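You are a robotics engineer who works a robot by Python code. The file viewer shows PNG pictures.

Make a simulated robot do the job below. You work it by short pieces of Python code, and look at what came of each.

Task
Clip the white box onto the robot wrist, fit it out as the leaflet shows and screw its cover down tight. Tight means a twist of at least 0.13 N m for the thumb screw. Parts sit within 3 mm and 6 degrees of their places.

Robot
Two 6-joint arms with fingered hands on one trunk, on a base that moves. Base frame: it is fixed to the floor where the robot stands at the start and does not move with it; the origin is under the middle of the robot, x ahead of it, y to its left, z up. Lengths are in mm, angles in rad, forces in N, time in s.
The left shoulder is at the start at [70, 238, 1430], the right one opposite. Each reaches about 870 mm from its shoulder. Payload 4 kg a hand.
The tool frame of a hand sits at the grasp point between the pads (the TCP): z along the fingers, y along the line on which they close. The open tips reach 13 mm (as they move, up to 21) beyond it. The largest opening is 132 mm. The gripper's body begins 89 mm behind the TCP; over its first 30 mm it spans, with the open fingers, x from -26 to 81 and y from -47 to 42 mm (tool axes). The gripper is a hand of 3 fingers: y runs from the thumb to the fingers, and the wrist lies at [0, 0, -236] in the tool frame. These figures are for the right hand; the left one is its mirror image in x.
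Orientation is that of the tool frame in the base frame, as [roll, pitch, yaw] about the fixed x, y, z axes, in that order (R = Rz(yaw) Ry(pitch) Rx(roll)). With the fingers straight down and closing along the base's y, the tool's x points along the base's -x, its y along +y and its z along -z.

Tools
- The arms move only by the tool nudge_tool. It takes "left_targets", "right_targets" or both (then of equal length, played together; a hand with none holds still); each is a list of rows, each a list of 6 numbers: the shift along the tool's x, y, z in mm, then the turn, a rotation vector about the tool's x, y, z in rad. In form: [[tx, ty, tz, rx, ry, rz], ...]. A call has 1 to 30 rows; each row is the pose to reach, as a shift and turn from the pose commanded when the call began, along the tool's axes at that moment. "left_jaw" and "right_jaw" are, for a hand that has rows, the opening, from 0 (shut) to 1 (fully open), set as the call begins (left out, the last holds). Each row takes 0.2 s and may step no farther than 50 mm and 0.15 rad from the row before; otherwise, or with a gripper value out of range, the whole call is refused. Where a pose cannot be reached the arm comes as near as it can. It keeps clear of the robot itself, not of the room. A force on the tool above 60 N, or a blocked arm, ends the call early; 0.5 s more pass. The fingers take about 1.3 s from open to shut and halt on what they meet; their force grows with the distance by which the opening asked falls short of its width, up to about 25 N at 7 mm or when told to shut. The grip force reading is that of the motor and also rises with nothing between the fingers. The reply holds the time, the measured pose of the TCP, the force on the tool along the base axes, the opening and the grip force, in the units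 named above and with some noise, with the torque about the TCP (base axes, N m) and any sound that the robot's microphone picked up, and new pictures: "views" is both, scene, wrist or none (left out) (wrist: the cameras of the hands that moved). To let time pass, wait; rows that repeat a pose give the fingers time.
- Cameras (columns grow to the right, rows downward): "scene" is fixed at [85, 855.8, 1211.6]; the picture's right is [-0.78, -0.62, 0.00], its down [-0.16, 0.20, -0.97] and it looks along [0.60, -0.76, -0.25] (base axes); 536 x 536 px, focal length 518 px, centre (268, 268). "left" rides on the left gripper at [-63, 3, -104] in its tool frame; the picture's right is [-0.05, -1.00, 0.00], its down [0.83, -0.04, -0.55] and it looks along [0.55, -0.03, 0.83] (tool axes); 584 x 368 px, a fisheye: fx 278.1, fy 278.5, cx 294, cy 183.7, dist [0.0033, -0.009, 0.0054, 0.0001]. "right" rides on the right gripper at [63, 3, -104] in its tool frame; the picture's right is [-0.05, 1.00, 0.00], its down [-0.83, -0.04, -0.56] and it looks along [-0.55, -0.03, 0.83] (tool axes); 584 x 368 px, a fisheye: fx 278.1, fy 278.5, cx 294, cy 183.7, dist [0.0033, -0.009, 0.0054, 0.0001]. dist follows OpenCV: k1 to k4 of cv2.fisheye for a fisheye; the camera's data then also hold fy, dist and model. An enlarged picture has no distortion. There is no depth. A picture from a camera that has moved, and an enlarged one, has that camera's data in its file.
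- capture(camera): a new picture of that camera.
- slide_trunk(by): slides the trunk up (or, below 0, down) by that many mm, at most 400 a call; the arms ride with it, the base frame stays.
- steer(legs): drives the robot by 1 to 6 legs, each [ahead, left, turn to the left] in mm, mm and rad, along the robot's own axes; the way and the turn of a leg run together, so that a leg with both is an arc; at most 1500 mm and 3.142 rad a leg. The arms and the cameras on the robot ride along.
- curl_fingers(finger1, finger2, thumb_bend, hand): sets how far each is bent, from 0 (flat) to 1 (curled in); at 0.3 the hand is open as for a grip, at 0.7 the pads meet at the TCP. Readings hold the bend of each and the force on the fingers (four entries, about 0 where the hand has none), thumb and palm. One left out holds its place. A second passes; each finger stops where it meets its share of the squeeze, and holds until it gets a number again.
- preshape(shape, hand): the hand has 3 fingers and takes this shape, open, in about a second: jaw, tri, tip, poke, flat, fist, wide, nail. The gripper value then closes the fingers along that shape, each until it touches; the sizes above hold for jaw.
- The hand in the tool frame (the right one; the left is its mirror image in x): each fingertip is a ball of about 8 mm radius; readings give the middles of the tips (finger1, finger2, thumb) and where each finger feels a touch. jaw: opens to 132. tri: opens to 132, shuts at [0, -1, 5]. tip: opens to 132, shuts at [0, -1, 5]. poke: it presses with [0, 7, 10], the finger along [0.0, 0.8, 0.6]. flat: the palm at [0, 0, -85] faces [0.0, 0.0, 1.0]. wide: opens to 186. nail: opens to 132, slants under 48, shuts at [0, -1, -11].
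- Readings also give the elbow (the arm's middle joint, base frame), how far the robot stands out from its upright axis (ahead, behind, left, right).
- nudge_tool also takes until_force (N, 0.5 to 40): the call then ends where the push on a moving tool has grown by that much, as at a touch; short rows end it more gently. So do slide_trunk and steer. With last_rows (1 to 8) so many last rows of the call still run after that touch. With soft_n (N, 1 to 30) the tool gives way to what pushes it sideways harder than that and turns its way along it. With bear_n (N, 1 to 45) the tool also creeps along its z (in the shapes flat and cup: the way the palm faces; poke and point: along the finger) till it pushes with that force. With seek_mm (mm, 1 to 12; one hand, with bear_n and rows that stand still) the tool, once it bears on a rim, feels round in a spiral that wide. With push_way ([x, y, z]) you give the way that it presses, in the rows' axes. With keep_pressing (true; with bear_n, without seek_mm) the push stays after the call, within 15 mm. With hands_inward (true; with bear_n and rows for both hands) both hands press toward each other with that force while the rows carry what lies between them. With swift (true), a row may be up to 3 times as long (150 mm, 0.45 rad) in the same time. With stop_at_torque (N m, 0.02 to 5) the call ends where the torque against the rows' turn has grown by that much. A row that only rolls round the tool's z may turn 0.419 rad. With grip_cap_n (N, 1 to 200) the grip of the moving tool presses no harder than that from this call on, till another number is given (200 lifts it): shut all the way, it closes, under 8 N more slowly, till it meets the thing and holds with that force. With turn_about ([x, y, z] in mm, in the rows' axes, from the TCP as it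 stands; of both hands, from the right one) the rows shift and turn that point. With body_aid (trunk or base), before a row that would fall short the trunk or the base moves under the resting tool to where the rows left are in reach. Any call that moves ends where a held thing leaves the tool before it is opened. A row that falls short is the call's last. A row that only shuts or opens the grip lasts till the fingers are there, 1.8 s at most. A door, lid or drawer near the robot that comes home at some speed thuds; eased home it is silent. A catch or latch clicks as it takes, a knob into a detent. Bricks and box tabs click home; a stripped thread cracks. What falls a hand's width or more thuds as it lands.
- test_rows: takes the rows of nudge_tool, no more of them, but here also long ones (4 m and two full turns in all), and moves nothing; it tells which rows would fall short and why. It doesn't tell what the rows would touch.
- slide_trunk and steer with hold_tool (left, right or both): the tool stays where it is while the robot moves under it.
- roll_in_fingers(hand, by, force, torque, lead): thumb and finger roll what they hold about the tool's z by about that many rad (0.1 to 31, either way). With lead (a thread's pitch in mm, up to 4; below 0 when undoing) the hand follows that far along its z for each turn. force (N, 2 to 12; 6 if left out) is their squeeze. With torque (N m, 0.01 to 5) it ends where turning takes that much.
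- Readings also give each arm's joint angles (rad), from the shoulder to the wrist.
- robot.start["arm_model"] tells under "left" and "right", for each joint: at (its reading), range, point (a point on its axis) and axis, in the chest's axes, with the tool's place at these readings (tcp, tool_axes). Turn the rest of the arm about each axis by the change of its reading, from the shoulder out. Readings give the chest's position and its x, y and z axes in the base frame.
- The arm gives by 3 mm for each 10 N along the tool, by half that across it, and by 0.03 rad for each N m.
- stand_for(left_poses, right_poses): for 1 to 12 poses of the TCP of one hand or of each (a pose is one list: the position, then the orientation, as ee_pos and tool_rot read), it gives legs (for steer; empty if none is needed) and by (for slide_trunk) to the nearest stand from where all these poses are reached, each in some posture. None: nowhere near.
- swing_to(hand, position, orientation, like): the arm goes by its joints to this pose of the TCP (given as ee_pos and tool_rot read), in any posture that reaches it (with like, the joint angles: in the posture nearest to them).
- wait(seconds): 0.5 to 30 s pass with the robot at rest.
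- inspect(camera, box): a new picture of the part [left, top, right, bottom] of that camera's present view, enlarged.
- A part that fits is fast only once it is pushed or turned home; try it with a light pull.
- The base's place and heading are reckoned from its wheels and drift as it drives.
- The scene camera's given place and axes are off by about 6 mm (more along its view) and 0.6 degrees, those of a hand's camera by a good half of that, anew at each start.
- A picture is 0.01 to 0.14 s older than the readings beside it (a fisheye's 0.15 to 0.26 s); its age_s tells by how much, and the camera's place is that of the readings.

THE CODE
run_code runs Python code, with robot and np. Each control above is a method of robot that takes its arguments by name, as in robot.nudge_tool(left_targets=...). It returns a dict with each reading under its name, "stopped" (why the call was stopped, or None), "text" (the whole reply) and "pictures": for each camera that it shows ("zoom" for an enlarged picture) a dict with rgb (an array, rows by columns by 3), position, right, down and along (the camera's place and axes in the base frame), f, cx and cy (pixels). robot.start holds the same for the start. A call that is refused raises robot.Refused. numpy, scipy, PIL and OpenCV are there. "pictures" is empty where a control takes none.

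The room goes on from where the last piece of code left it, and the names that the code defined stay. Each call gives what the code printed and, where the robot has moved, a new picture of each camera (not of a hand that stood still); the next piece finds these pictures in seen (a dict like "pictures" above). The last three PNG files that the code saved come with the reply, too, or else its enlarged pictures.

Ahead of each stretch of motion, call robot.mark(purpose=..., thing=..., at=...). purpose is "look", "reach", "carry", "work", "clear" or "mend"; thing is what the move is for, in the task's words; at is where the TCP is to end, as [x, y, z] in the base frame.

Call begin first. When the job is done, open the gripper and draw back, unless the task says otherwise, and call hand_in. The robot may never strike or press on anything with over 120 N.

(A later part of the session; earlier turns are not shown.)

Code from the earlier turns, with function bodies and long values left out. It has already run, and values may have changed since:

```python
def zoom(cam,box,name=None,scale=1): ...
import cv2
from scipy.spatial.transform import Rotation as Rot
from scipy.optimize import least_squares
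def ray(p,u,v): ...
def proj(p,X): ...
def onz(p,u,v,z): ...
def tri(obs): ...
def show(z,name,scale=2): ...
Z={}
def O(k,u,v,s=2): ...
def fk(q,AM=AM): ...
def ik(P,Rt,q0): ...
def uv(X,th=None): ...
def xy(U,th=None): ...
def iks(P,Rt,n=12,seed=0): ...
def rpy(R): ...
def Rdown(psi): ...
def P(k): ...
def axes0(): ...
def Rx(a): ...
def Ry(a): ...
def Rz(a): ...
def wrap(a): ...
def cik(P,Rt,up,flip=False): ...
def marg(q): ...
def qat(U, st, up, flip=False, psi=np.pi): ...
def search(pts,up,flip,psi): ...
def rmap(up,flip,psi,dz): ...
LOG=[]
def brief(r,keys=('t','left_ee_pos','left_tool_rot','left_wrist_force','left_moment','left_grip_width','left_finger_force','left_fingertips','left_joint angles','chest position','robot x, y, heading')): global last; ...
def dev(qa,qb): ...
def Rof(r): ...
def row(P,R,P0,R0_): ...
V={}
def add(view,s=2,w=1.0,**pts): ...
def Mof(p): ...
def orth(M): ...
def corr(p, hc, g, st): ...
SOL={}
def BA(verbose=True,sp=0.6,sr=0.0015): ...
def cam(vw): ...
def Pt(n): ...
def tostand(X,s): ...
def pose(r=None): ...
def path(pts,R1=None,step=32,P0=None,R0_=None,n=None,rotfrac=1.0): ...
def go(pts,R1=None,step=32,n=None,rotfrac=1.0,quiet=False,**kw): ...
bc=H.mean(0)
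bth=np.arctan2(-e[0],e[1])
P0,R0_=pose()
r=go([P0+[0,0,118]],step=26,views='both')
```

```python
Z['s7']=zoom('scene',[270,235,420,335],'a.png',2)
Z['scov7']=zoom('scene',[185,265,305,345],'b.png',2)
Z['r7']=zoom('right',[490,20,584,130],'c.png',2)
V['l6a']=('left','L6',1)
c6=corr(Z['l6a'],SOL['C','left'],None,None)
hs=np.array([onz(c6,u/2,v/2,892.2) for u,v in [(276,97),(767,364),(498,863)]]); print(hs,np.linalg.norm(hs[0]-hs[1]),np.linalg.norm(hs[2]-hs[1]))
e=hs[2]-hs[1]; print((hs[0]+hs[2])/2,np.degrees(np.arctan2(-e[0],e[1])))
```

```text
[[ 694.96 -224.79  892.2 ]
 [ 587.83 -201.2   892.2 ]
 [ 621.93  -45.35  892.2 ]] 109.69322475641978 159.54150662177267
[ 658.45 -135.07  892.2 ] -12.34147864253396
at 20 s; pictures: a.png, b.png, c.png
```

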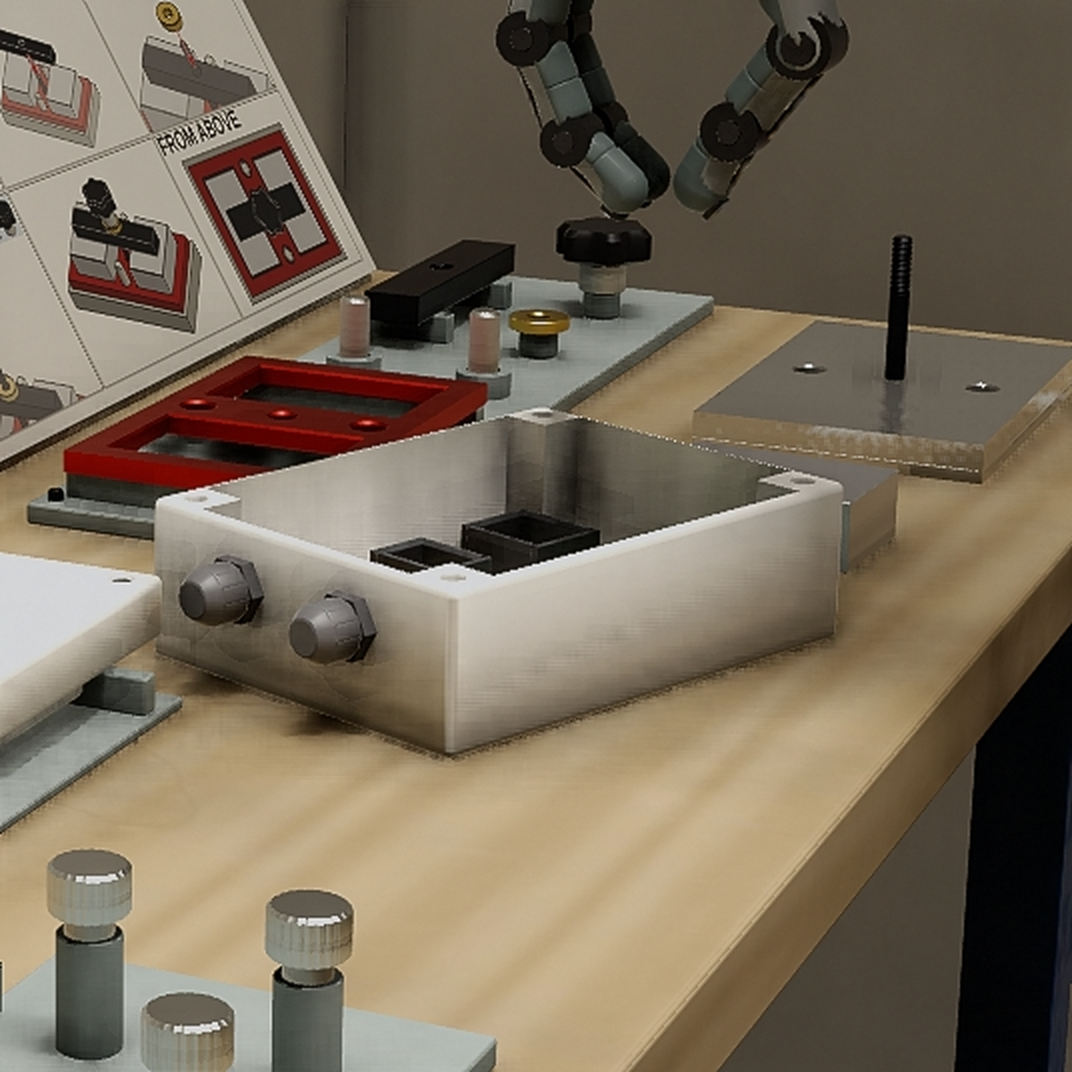

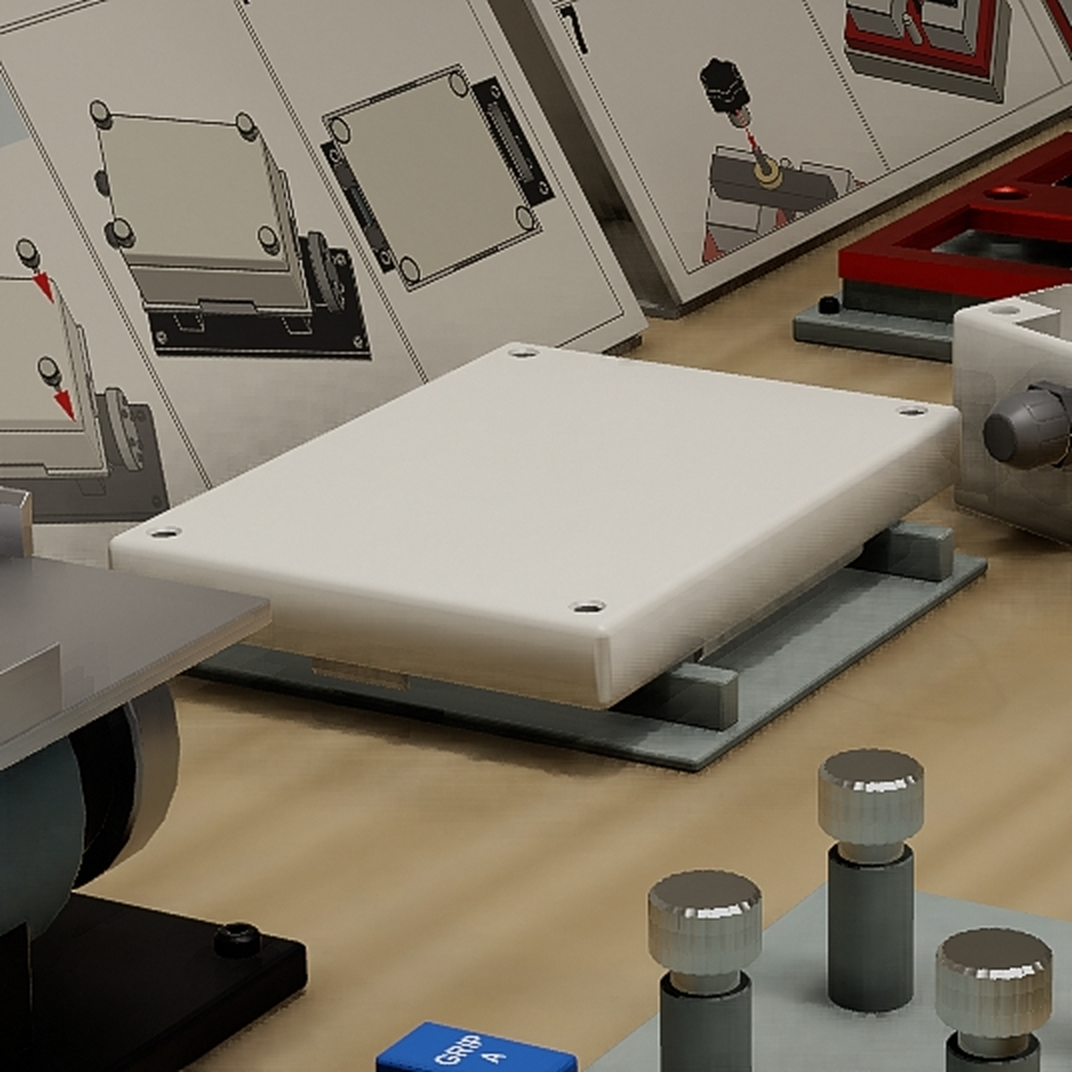

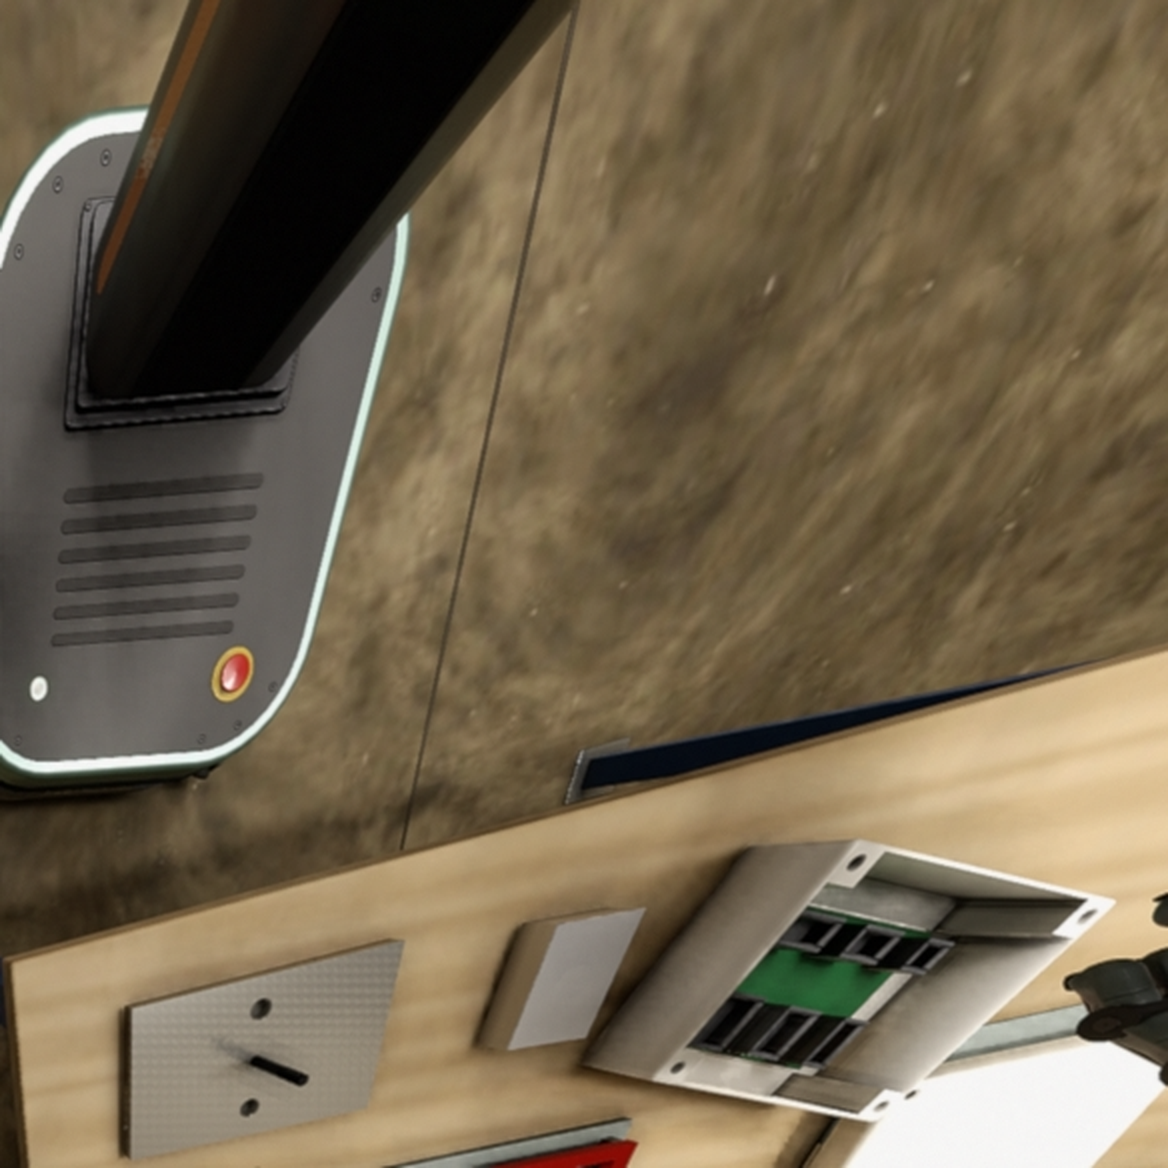

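```python
def fromstand(X,s):
    if s==0: return X
    st=SOL['T',s]; c=np.array([650,100,0.]); return Rz(st[2])@(X-c)+c+[st[0],st[1],0]
def toolpt(vw,u,v,P,R,s,x=0):
    c=corr(Z[vw],SOL['C','scene'],None,None); o,d=ray(c,u/2,v/2)
    Pw=fromstand(np.array(P,float),s); Rw=(Rz(SOL['T',s][2]) if s else np.eye(3))@R
    o=Rw.T@(o-Pw); d=Rw.T@d; return o+d*(x-o[0])/d[0]
def E(*a): return Rot.from_euler('xyz',a).as_matrix()
for vw,P,R,s,pts in [('shand2',[390.4,239.6,1012.9],E(3.141,0,1.749),0,dict(fP=(192,512,23),fD=(132,664,22),fT=(130,768,12),tP=(830,571,12),tD=(896,748,11),tT=(918,855,0),fM=(362,300,12),tM=(712,320,0))),
 ('s4',[621.6,-166.5,881.7],E(-3.139,-.002,1.73),1,dict(fP=(261,321,23),fD=(198,440,22),fT=(190,516,12),tP=(797,391,12),tD=(885,513,11),tT=(912,598,0))),
 ('s5',[622.9,-165.5,887.7],E(-3.137,-.003,1.741),1,dict(fP=(272,316,23),fD=(230,445,22),tP=(785,370,12),tD=(847,508,11),tT=(868,590,0))),
 ('s6',[623.9,-163.3,994.3],E(-3.136,-.005,1.739),1,dict(fP=(283,399,23),fD=(282,548,22),fT=(333,632,12),tP=(818,423,12),tD=(786,570,11),tT=(783,660,0)))]:
    print(vw,{k:toolpt(vw,u,v,P,R,s,x)[1:].round(1).tolist() for k,(u,v,x) in pts.items()})
P,R=[623.9,-163.3,994.3],E(-3.136,-.005,1.739)
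print('s7',{k:toolpt('s7',u,v,P,R,1,x)[1:].round(1).tolist() for k,(u,v,x) in dict(fP=(521,40,23),fD=(565,144,22),fT=(625,187,12),tP=(800,47,12),tD=(726,132,11),tT=(698,186,0)).items()})
```

```text
shand2 {'fP': [60.3, -49.7], 'fD': [72.1, -18.6], 'fT': [76.3, 5.3], 'tP': [-55.4, -48.4], 'tD': [-68.8, -17.6], 'tT': [-71.9, 4.8], 'fM': [32.3, -90.1], 'tM': [-29.1, -89.2]}
s4 {'fP': [64.9, -55.2], 'fD': [80.3, -24.7], 'fT': [86.1, -3.0], 'tP': [-58.3, -50.4], 'tD': [-79.1, -24.8], 'tT': [-83.4, -2.9]}
s5 {'fP': [60.3, -51.2], 'fD': [70.4, -19.0], 'tP': [-56.8, -48.8], 'tD': [-72.0, -18.7], 'tT': [-74.8, 2.8]}
s6 {'fP': [58.6, -49.8], 'fD': [58.3, -15.8], 'fT': [49.3, 4.5], 'tP': [-60.3, -50.3], 'tD': [-54.6, -17.6], 'tT': [-51.8, 4.5]}
s7 {'fP': [37.8, -40.9], 'fD': [23.0, -9.8], 'fT': [6.9, 3.9], 'tP': [-45.6, -42.7], 'tD': [-23.8, -15.3], 'tT': [-12.3, 4.0]}
at 20 s; pictures: none, as the robot has not moved
```

```python
print('tray corner',onz(c6,130/2,292/2,846),'red frame',onz(c6,50/2,250/2,865))
b2=(hs[0]+hs[2])/2; th2=np.arctan2(-e[0],e[1]); print(b2,np.degrees(th2))
print('finger outer',b2+Rz(th2)@[97,12,0],b2+Rz(th2)@[97,-22,0])
for z in (990,877): print(cik(np.array([b2[0]-227,b2[1]+397.5,z-1482.6]),Rz(0.008)@Rdown(th2),False,True))
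```

```text
tray corner [ 744.   -176.64  846.  ] red frame [ 753.46 -184.94  865.  ]
[ 658.45 -135.07  892.2 ] -12.34147864253396
finger outer [ 755.77 -144.08  892.2 ] [ 748.5  -177.29  892.2 ]
[ 0.07  0.09  0.    1.78  0.09 -1.85 -0.19]
[ 0.07  0.06  0.    1.43  0.06 -1.5  -0.22]
at 20 s; pictures: none, as the robot has not moved
```

```python
robot.mark(purpose='mend',thing='white box',at=[float(b2[0]),float(b2[1]),877])
tg=b2+Rz(th2)@[1.5,0,0]
r=go([[tg[0]-6,tg[1]-5,975],[tg[0],tg[1],945],[tg[0],tg[1],878]],Rdown(th2),n=12,rotfrac=0.55,left_jaw=0.82,views='both')
Z['l8a']=zoom('left',[150,0,440,290],'a.png',2)
Z['s8']=zoom('scene',[285,215,405,335],'b.png',2)
```

```text
stopped: None
t: 22.8
left_ee_pos: [659.2, -135.9, 876.9]
left_tool_rot: [3.14, 0.001, 1.354]
left_wrist_force: [-1.2, 0.9, 0.5]
left_moment: [-0.02, 0.02, 0.02]
left_grip_width: 151.5
left_finger_force: 0.0
left_finger forces: [0.1, 0.0, 0.0, 0.0, 0.0, 0.0]
left_fingertips: [[-11.4, 83.5, -0.5], [10.8, 83.8, -0.8], [-0.1, -85.2, -2.4]]
left_joint angles: [0.052, 0.075, 0.0, 1.45, 0.077, -1.497, -0.218]
left joints allow a turn about the tool's z of: [2.793, -3.142]
robot x, y, heading: [223.2, -397.5, -0.008]
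chest position: [227.4, -397.4, 1482.5]
at 23 s; pictures: scene, left, a.png, b.png
```

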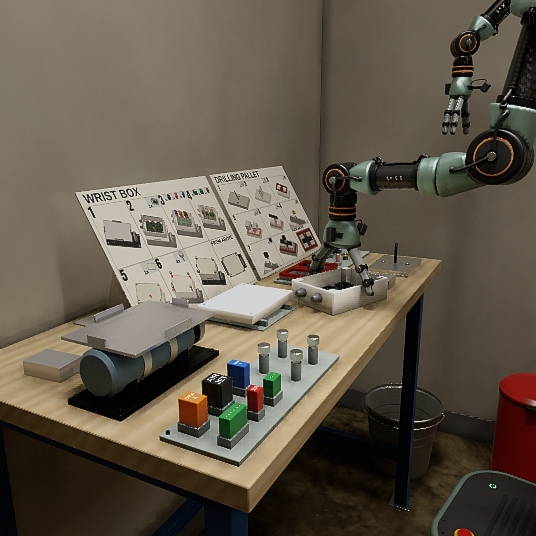

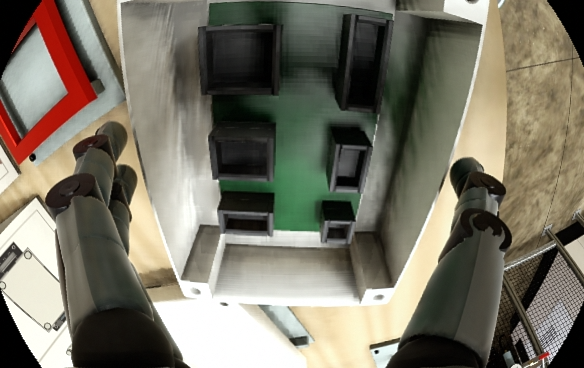

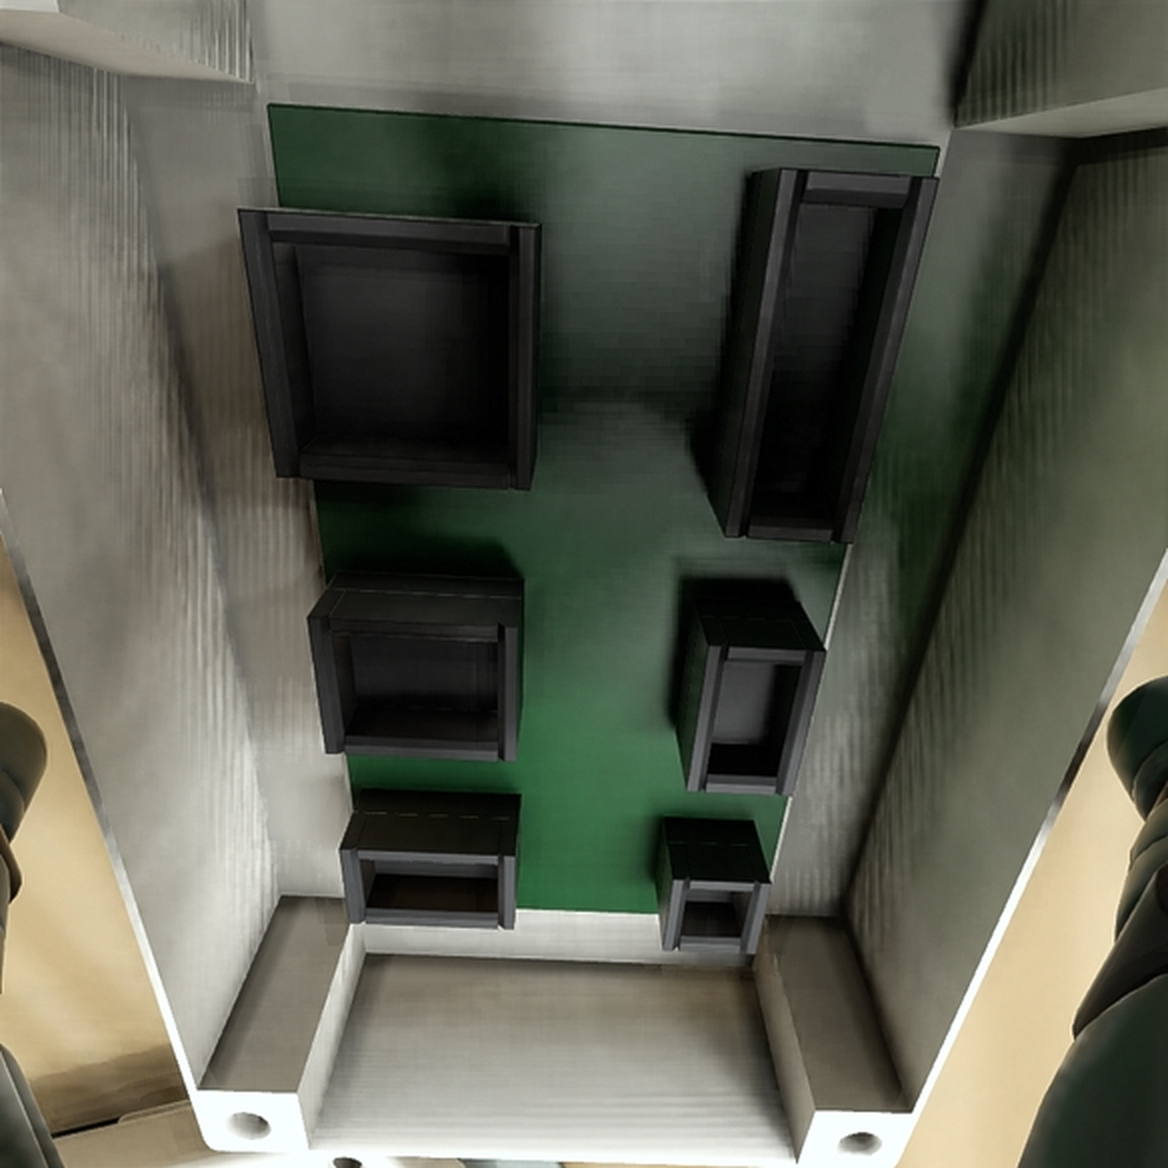

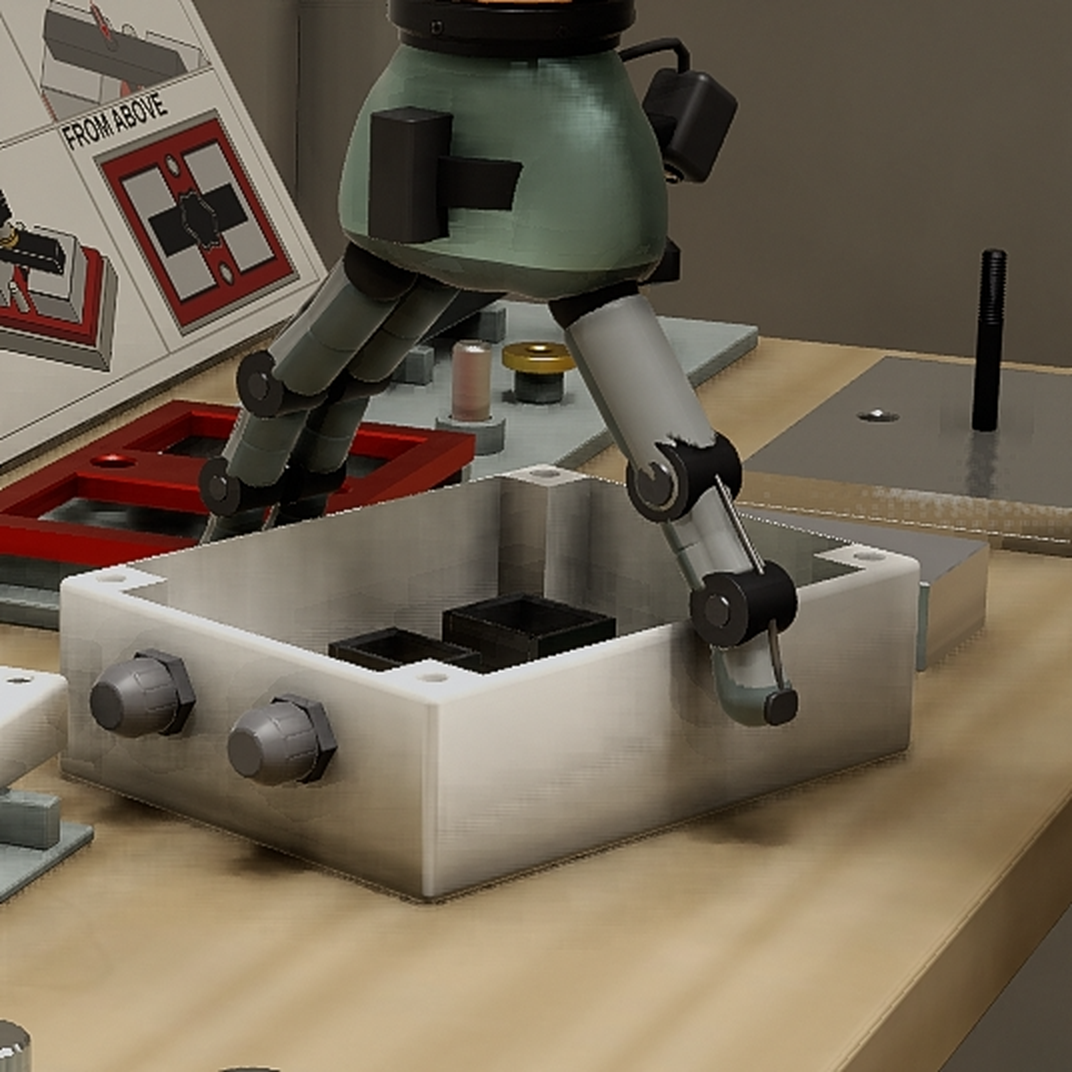

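```python
BM={n:uv(Pt(n)-bc,bth) for n in [a+'_'+s for a in ('K','O','B','G7','G3','R','h') for s in ('pp','pm','mm','mp')]}
TC={'pos':np.array([-63,3,-104.])}
def lcam(p,P=None,R=None):
    return corr(p,SOL['C','left'],None,None)
def pnp(c,model,pix,x0):
    names=list(pix); M=np.array([model[n] for n in names]); U=np.array([pix[n] for n in names],float)
    s=least_squares(lambda x:(proj(c,M@Rot.from_rotvec(x[3:]).as_matrix().T+x[:3])-U).ravel(),x0,x_scale=[1,1,1,.01,.01,.01],loss='soft_l1')
    return s.x[:3],Rot.from_rotvec(s.x[3:]).as_matrix(),np.sqrt(np.mean(s.fun**2))
def half(**k): return {n:(u/2,v/2) for n,(u,v) in k.items()}
px8=half(K_pm=(237,209),K_mm=(541,225),K_mp=(531,489),K_pp=(276,477),O_pm=(306,617),O_mm=(523,627),O_mp=(516,761),O_pp=(325,753),B_pm=(339,848),B_mm=(519,856),B_mp=(515,929),B_pp=(348,922),G7_pm=(781,168),G7_mm=(939,178),G7_mp=(851,544),G7_pp=(725,536),G3_pm=(707,645),G3_mm=(826,651),G3_mp=(790,795),G3_pp=(687,790),R_pm=(673,879),R_mm=(772,882),R_mp=(755,954),R_pp=(665,950),h_pp=(249,1126),h_mp=(859,1143))
X,Rb,err=pnp(lcam(Z['l8a']),BM,px8,np.r_[b2,0,0,th2]); P0,R0_=pose(); print(X,np.degrees(Rot.from_matrix(Rb).as_rotvec()),err,'in tool',R0_.T@(X-P0))
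r=robot.nudge_tool(left_targets=[[0,0,0,0,0,0]]*8,left_jaw=0.0,grip_cap_n=12,views='both'); brief(r)
```

```text
[ 659.08 -134.2   890.9 ] [  0.09  -0.25 -12.57] 0.5992547675844172 in tool [  1.62  -0.47 -14.  ]
stopped: None
t: 25.6
left_ee_pos: [658.7, -136.1, 879.2]
left_tool_rot: [3.14, 0.001, 1.354]
left_wrist_force: [-2.2, 2.0, 3.1]
left_mean force: [-0.93, 0.38, 1.39]
left_moment: [-0.02, 0.03, 0.0]
left_grip_width: 130.9
left_finger_force: 5.1
left_finger forces: [2.4, 2.6, 0.1, 0.0, 6.8, 0.0]
left_fingertips: [[-12.0, 72.7, 5.5], [11.6, 72.3, 5.3], [0.3, -76.6, 3.0]]
left_touch: [[-11.2, 64.3, -13.4], [11.6, 64.6, -13.5], [-0.2, -65.8, -14.7]]
left_joint angles: [0.054, 0.073, 0.0, 1.452, 0.077, -1.501, -0.216]
left joints allow a turn about the tool's z of: [2.793, -3.142]
robot x, y, heading: [223.2, -397.5, -0.008]
chest position: [226.5, -397.4, 1482.6]
at 26 s; pictures: scene, left
```

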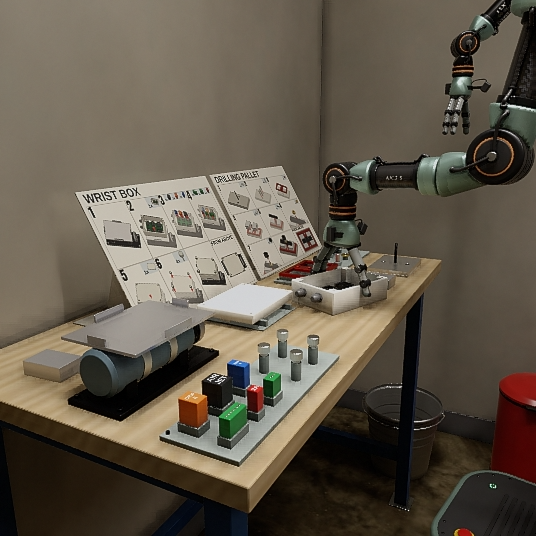

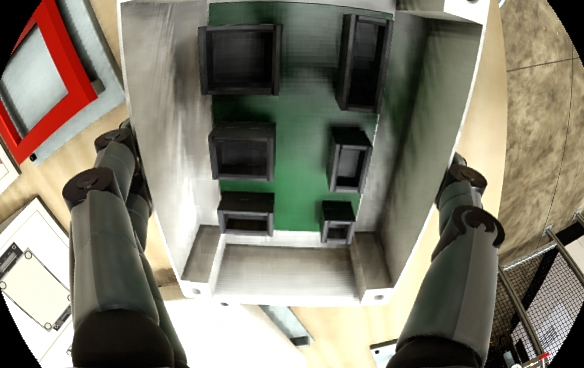

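```python
def fing(r):
    global last; last=r; LOG.append({k:v for k,v in r.items() if k!='pictures'})
    print('t',r['t'],'pos',r['left_ee_pos'],'F',r.get('left_mean force',r['left_wrist_force']),'M',r['left_moment'],'w',r['left_grip_width'],'ff',r['left_finger forces'],'\n   tips',r['left_fingertips'],'touch',r.get('left_touch'),r['stopped'] or '')
r=robot.wait(seconds=0.8); fing(r)
Z['l9a']=zoom('left',[150,0,440,290])
ff=r['left_finger forces']
if ff[4]>8:
    r=robot.nudge_tool(left_targets=[[0,0,-3,0,0,0],[0,0,-7,0,0,0],[0,0,-9,0,0,0],[0,0,-9,0,0,0],[0,0,-9,0,0,0]]); fing(r)
    Z['l9b']=zoom('left',[150,0,440,290],'a.png',2)
    Z['s9']=zoom('scene',[285,215,405,335],'b.png',2)
```

```text
t 26.4 pos [658.7, -136.1, 879.2] F [-1.56, 1.2, 2.51] M [-0.02, 0.0, -0.02] w 130.9 ff [2.4, 2.5, 0.0, 0.0, 6.9, 0.1] 
   tips [[-12.0, 72.7, 5.5], [11.6, 72.3, 5.3], [0.3, -76.6, 3.0]] touch [[-10.3, 63.7, -13.0], [12.3, 64.4, -12.9], [0.9, -65.7, -14.5]]
at 26 s; pictures: scene, 108_zoom.png
```

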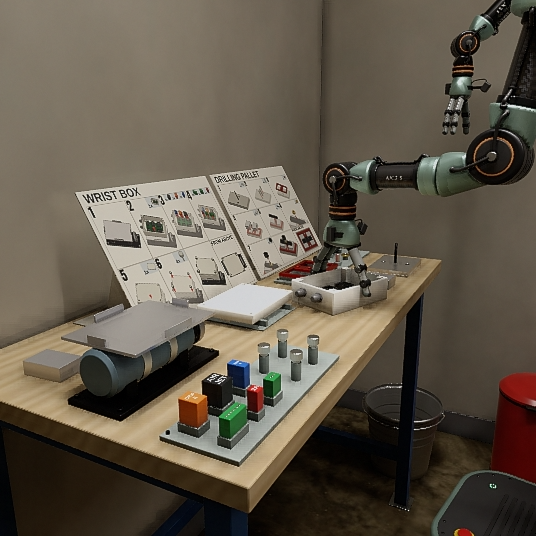

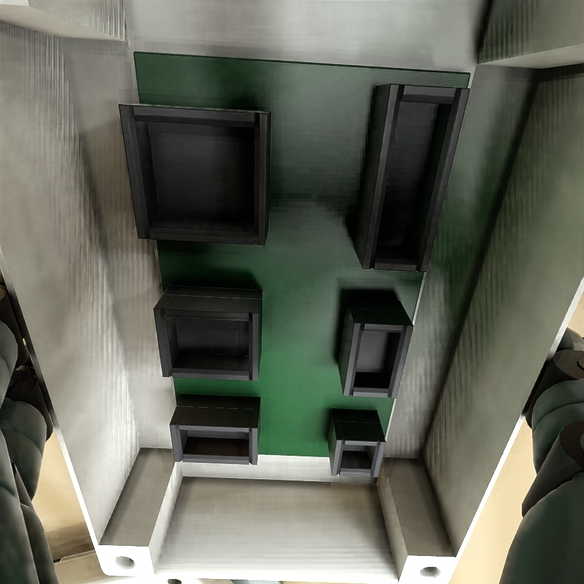

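```python
r=robot.nudge_tool(left_targets=[[0,0,-3,0,0,0],[0,0,-6,0,0,0],[0,0,-9,0,0,0],[0,0,-9,0,0,0],[0,0,-9,0,0,0]]); fing(r)
Z['l9b']=zoom('left',[150,0,440,290],'a.png',2)
Z['s9']=zoom('scene',[285,215,405,335],'b.png',2)
def track(za,zb,pix):
    g=lambda z:cv2.createCLAHE(3,(8,8)).apply(cv2.cvtColor(z['rgb'],cv2.COLOR_RGB2GRAY))
    p=np.array(list(pix.values()),np.float32).reshape(-1,1,2)
    q,st,_=cv2.calcOpticalFlowPyrLK(g(za),g(zb),p,None,winSize=(25,25),maxLevel=3)
    return {n:tuple(q[i,0]) for i,n in enumerate(pix) if st[i]}
def boxintool(z,pix,r=None):
    P0,R0_=pose(r); X,Rb,err=pnp(lcam(z),BM,pix,np.r_[P0+[0,0,14],0,0,Rot.from_matrix(R0_).as_euler('xyz')[2]-np.pi/2])
    Rrel=R0_.T@Rb; print('box',X,'rot',np.degrees(Rot.from_matrix(Rb).as_euler('xyz')),'err %.2f'%err,'in tool',R0_.T@(X-P0),np.degrees(Rot.from_matrix(Rrel@Rdown(0)).as_rotvec())); return R0_.T@(X-P0),Rrel
px9=track(Z['l8a'],Z['l9b'],px8); boxintool(Z['l9b'],px9)
```

```text
t 27.9 pos [660.3, -135.1, 885.3] F [0.12, -0.04, -3.25] M [0.01, 0.02, 0.04] w 130.3 ff [5.6, 5.6, 0.0, 0.0, 10.9, 0.0] 
   tips [[-11.6, 72.0, 5.7], [11.5, 71.8, 6.3], [-0.8, -74.4, 4.5]] touch [[-11.0, 64.2, -10.6], [12.4, 64.3, -9.7], [-0.1, -65.5, -9.4]] 
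box [ 659.27 -135.13  896.17] rot [  1.06  -0.87 -12.5 ] err 0.62 in tool [ -0.26  -0.98 -10.87] [-0.78  1.12  0.07]
at 28 s; pictures: scene, left, a.png, b.png
```

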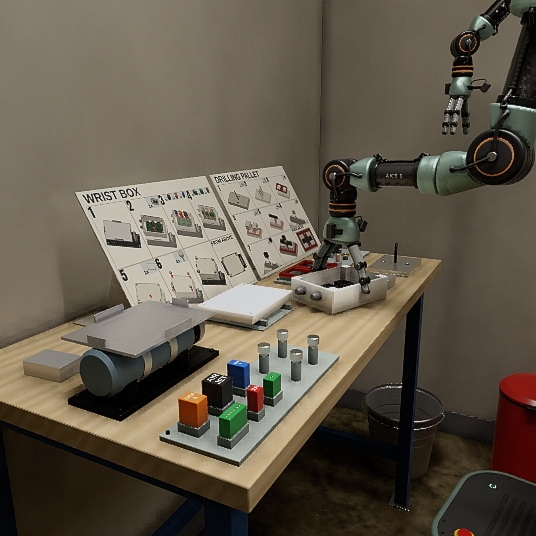

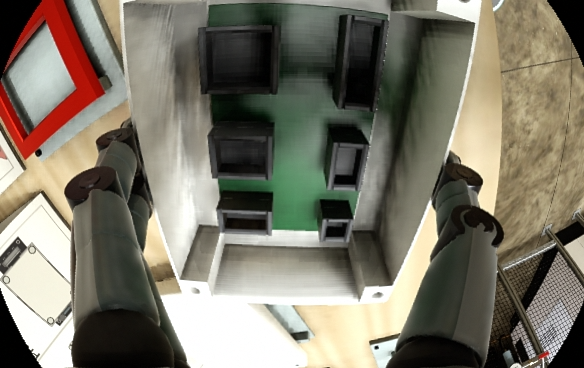

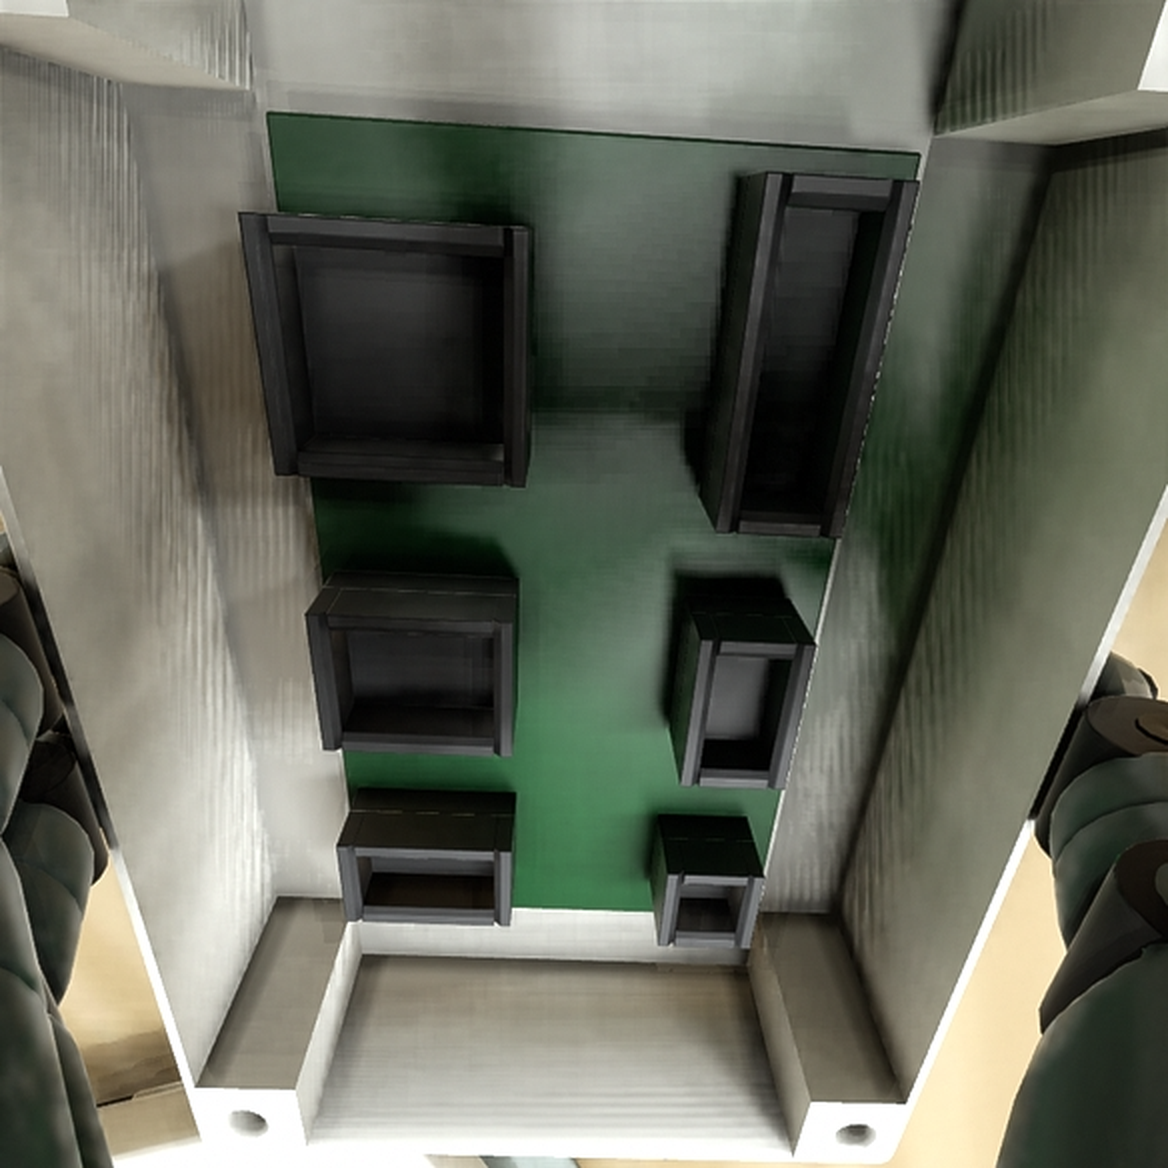

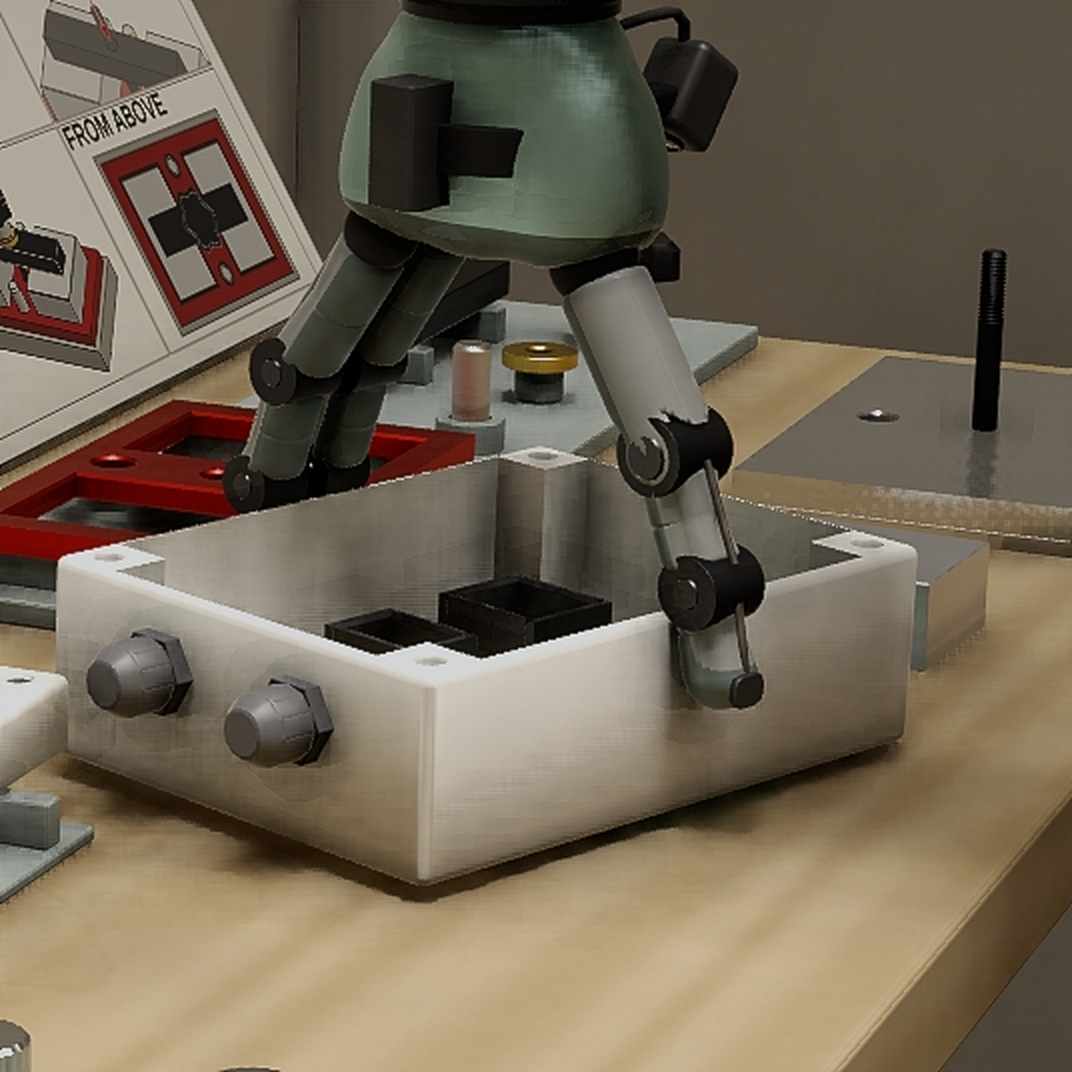

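```python
r=robot.wait(seconds=2.0); fing(r)
Z['l9c']=zoom('left',[150,0,440,290])
px9c=track(Z['l9b'],Z['l9c'],px9); _=boxintool(Z['l9c'],px9c)
```

```text
t 29.9 pos [660.2, -135.0, 885.3] F [-0.2, -0.05, -3.07] M [-0.03, 0.04, -0.03] w 129.8 ff [6.2, 6.6, 0.0, 0.0, 12.6, 0.0] 
   tips [[-11.6, 72.0, 5.7], [11.5, 71.8, 6.3], [-0.9, -74.0, 3.5]] touch [[-10.7, 64.1, -11.0], [11.6, 63.6, -9.3], [0.9, -66.7, -10.5]] 
box [ 659.03 -135.07  896.08] rot [  0.28  -0.95 -12.49] err 0.65 in tool [ -0.33  -1.11 -10.78] [-0.86  0.34  0.07]
at 30 s; pictures: scene, 115_zoom.png
```

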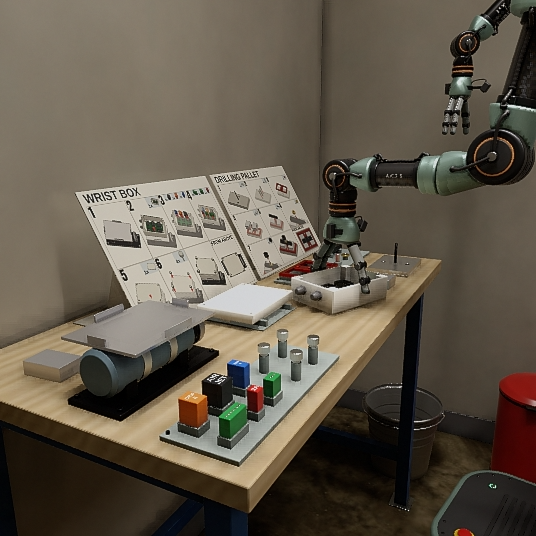

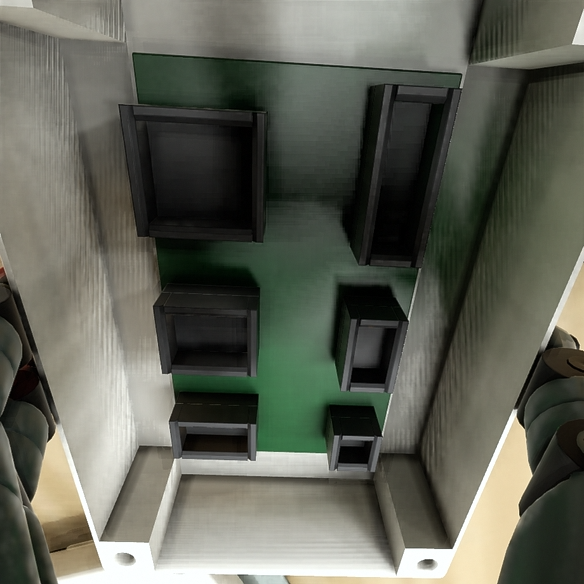

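```python
robot.mark(purpose='carry',thing='white box',at=[689,397,972])
dy=np.radians(10.6+12.45)
n=14; t=np.arange(1,n+1)/n; s=0.5-0.5*np.cos(np.pi*t); ty=np.clip((t-0.35)/0.65,0,1); sy=0.5-0.5*np.cos(np.pi*ty)
rows=[[0,0,-80*a,0,0,-dy*b] for a,b in zip(s,sy)]
r=robot.nudge_tool(left_targets=rows,views='scene'); fing(r); print(r['left_tool_rot'])
Z['l10']=zoom('left',[150,0,440,290],'a.png',1)
px10=track(Z['l9c'],Z['l10'],px9c); _=boxintool(Z['l10'],px10)
```

```text
t 32.9 pos [660.0, -135.1, 967.4] F [-0.3, 0.1, -3.8] M [0.0, 0.01, 0.02] w 129.3 ff [6.5, 7.1, 0.0, 0.0, 13.0, 0.0] 
   tips [[-12.3, 71.2, 6.2], [11.6, 70.2, 5.6], [-0.4, -74.4, 4.0]] touch [[-11.5, 63.8, -10.6], [12.2, 63.5, -8.1], [0.1, -66.3, -9.9]] 
[3.14, 0.003, 1.756]
box [ 658.29 -134.92  977.78] rot [-0.1  -0.64 10.7 ] err 5.39 in tool [  0.46  -1.64 -10.39] [-0.55  0.07 -0.09]
at 33 s; pictures: scene, left, a.png
```

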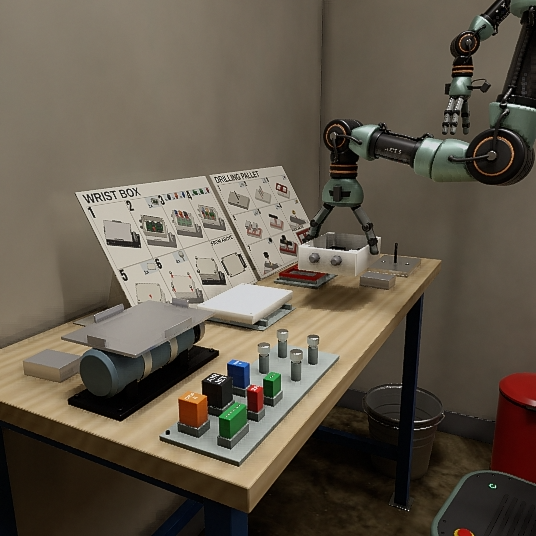

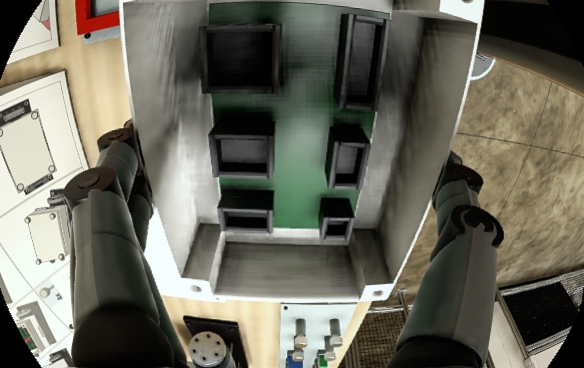

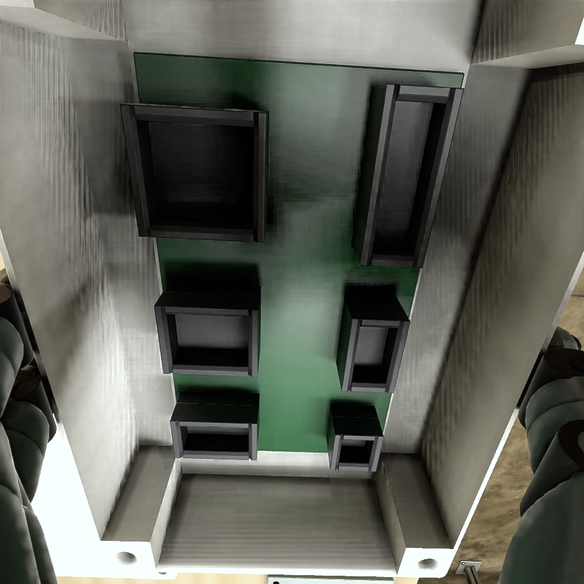

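```python
TH=np.radians(10.7)
PL=np.mean([Pt('pl_'+s) for s in ('pp','pm','mm','mp')],0); CV=np.mean([Pt('cv_'+s) for s in ('pp','pm','mm','mp')],0); print(PL,CV)
def bp(u,v,z): p=PL+Rz(TH)@[u,v,0]; p[2]=z; return p
def at(n,z): p=Pt(n).copy(); p[2]=z; return p
wk={'g7':at('g7c',878),'g7h':at('g7c',925),'or':at('or_mp',935),'sD':at('sD',888),'sDh':at('sD',940),'pp':bp(55,80,1005),'pph':bp(55,80,1045),'pmh':bp(55,-80,1045),'mmh':bp(-55,-80,1045),'mp':bp(-55,80,1005),'B':bp(25,46,980),'G7h':bp(-28,-43,1035),'cov':np.r_[CV[:2],865],'covh':np.r_[CV[:2],900]}
for cx,cy in [(227,-131),(235,-131),(235,-122),(243,-125),(227,-120)]:
    print(cx,cy,{k:round(float(marg(cik(p-[cx,cy,1482.6],Rdown(TH),False,True))),2) for k,p in wk.items()})
```

```text
[688.19 397.12 933.63] [765.54  69.59 875.98]
227 -131 {'g7': 0.51, 'g7h': 0.25, 'or': 0.33, 'sD': 0.55, 'sDh': 0.46, 'pp': 0.25, 'pph': 0.43, 'pmh': 0.25, 'mmh': 0.27, 'mp': 0.49, 'B': 0.53, 'G7h': 0.32, 'cov': 0.11, 'covh': 0.11}
235 -131 {'g7': 0.49, 'g7h': 0.21, 'or': 0.3, 'sD': 0.56, 'sDh': 0.47, 'pp': 0.33, 'pph': 0.43, 'pmh': 0.24, 'mmh': 0.29, 'mp': 0.46, 'B': 0.53, 'G7h': 0.33, 'cov': 0.11, 'covh': 0.11}
235 -122 {'g7': 0.5, 'g7h': 0.21, 'or': 0.29, 'sD': 0.53, 'sDh': 0.46, 'pp': 0.4, 'pph': 0.42, 'pmh': 0.23, 'mmh': 0.27, 'mp': 0.46, 'B': 0.52, 'G7h': 0.32, 'cov': 0.1, 'covh': 0.09}
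243 -125 {'g7': 0.48, 'g7h': 0.17, 'or': 0.26, 'sD': 0.54, 'sDh': 0.45, 'pp': 0.44, 'pph': 0.42, 'pmh': 0.23, 'mmh': 0.3, 'mp': 0.43, 'B': 0.52, 'G7h': 0.34, 'cov': 0.1, 'covh': 0.09}
227 -120 {'g7': 0.51, 'g7h': 0.25, 'or': 0.32, 'sD': 0.51, 'sDh': 0.44, 'pp': 0.35, 'pph': 0.42, 'pmh': 0.24, 'mmh': 0.25, 'mp': 0.49, 'B': 0.52, 'G7h': 0.3, 'cov': 0.09, 'covh': 0.09}
at 33 s; pictures: none, as the robot has not moved
```

```python
r=robot.steer(legs=[[4,267,0]]); brief(r)
Z['l11']=zoom('left',[150,0,440,290])
Z['l11b']=zoom('left',[150,270,440,368],'a.png',2)
Z['s11']=zoom('scene',[190,190,350,330],'b.png',2)
```

```text
stopped: None
t: 35.0
left_ee_pos: [667.2, 129.9, 967.7]
left_tool_rot: [3.136, 0.0, 1.752]
left_wrist_force: [-0.8, -0.4, -2.7]
left_moment: [0.02, 0.01, 0.03]
left_grip_width: 129.3
left_finger_force: 11.7
left_finger forces: [6.5, 7.2, 0.0, 0.0, 13.1, 0.0]
left_fingertips: [[-12.3, 71.2, 6.2], [11.6, 70.2, 5.6], [-0.4, -74.4, 4.0]]
left_touch: [[-10.8, 64.3, -10.4], [11.8, 64.1, -7.9], [0.2, -66.1, -9.9]]
left_joint angles: [0.045, 0.099, 0.0, 1.74, 0.105, -1.777, 0.213]
robot x, y, heading: [230.3, -127.6, -0.008]
chest position: [234.5, -133.7, 1483.5]
at 35 s; pictures: scene, right, left, a.png, b.png
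```

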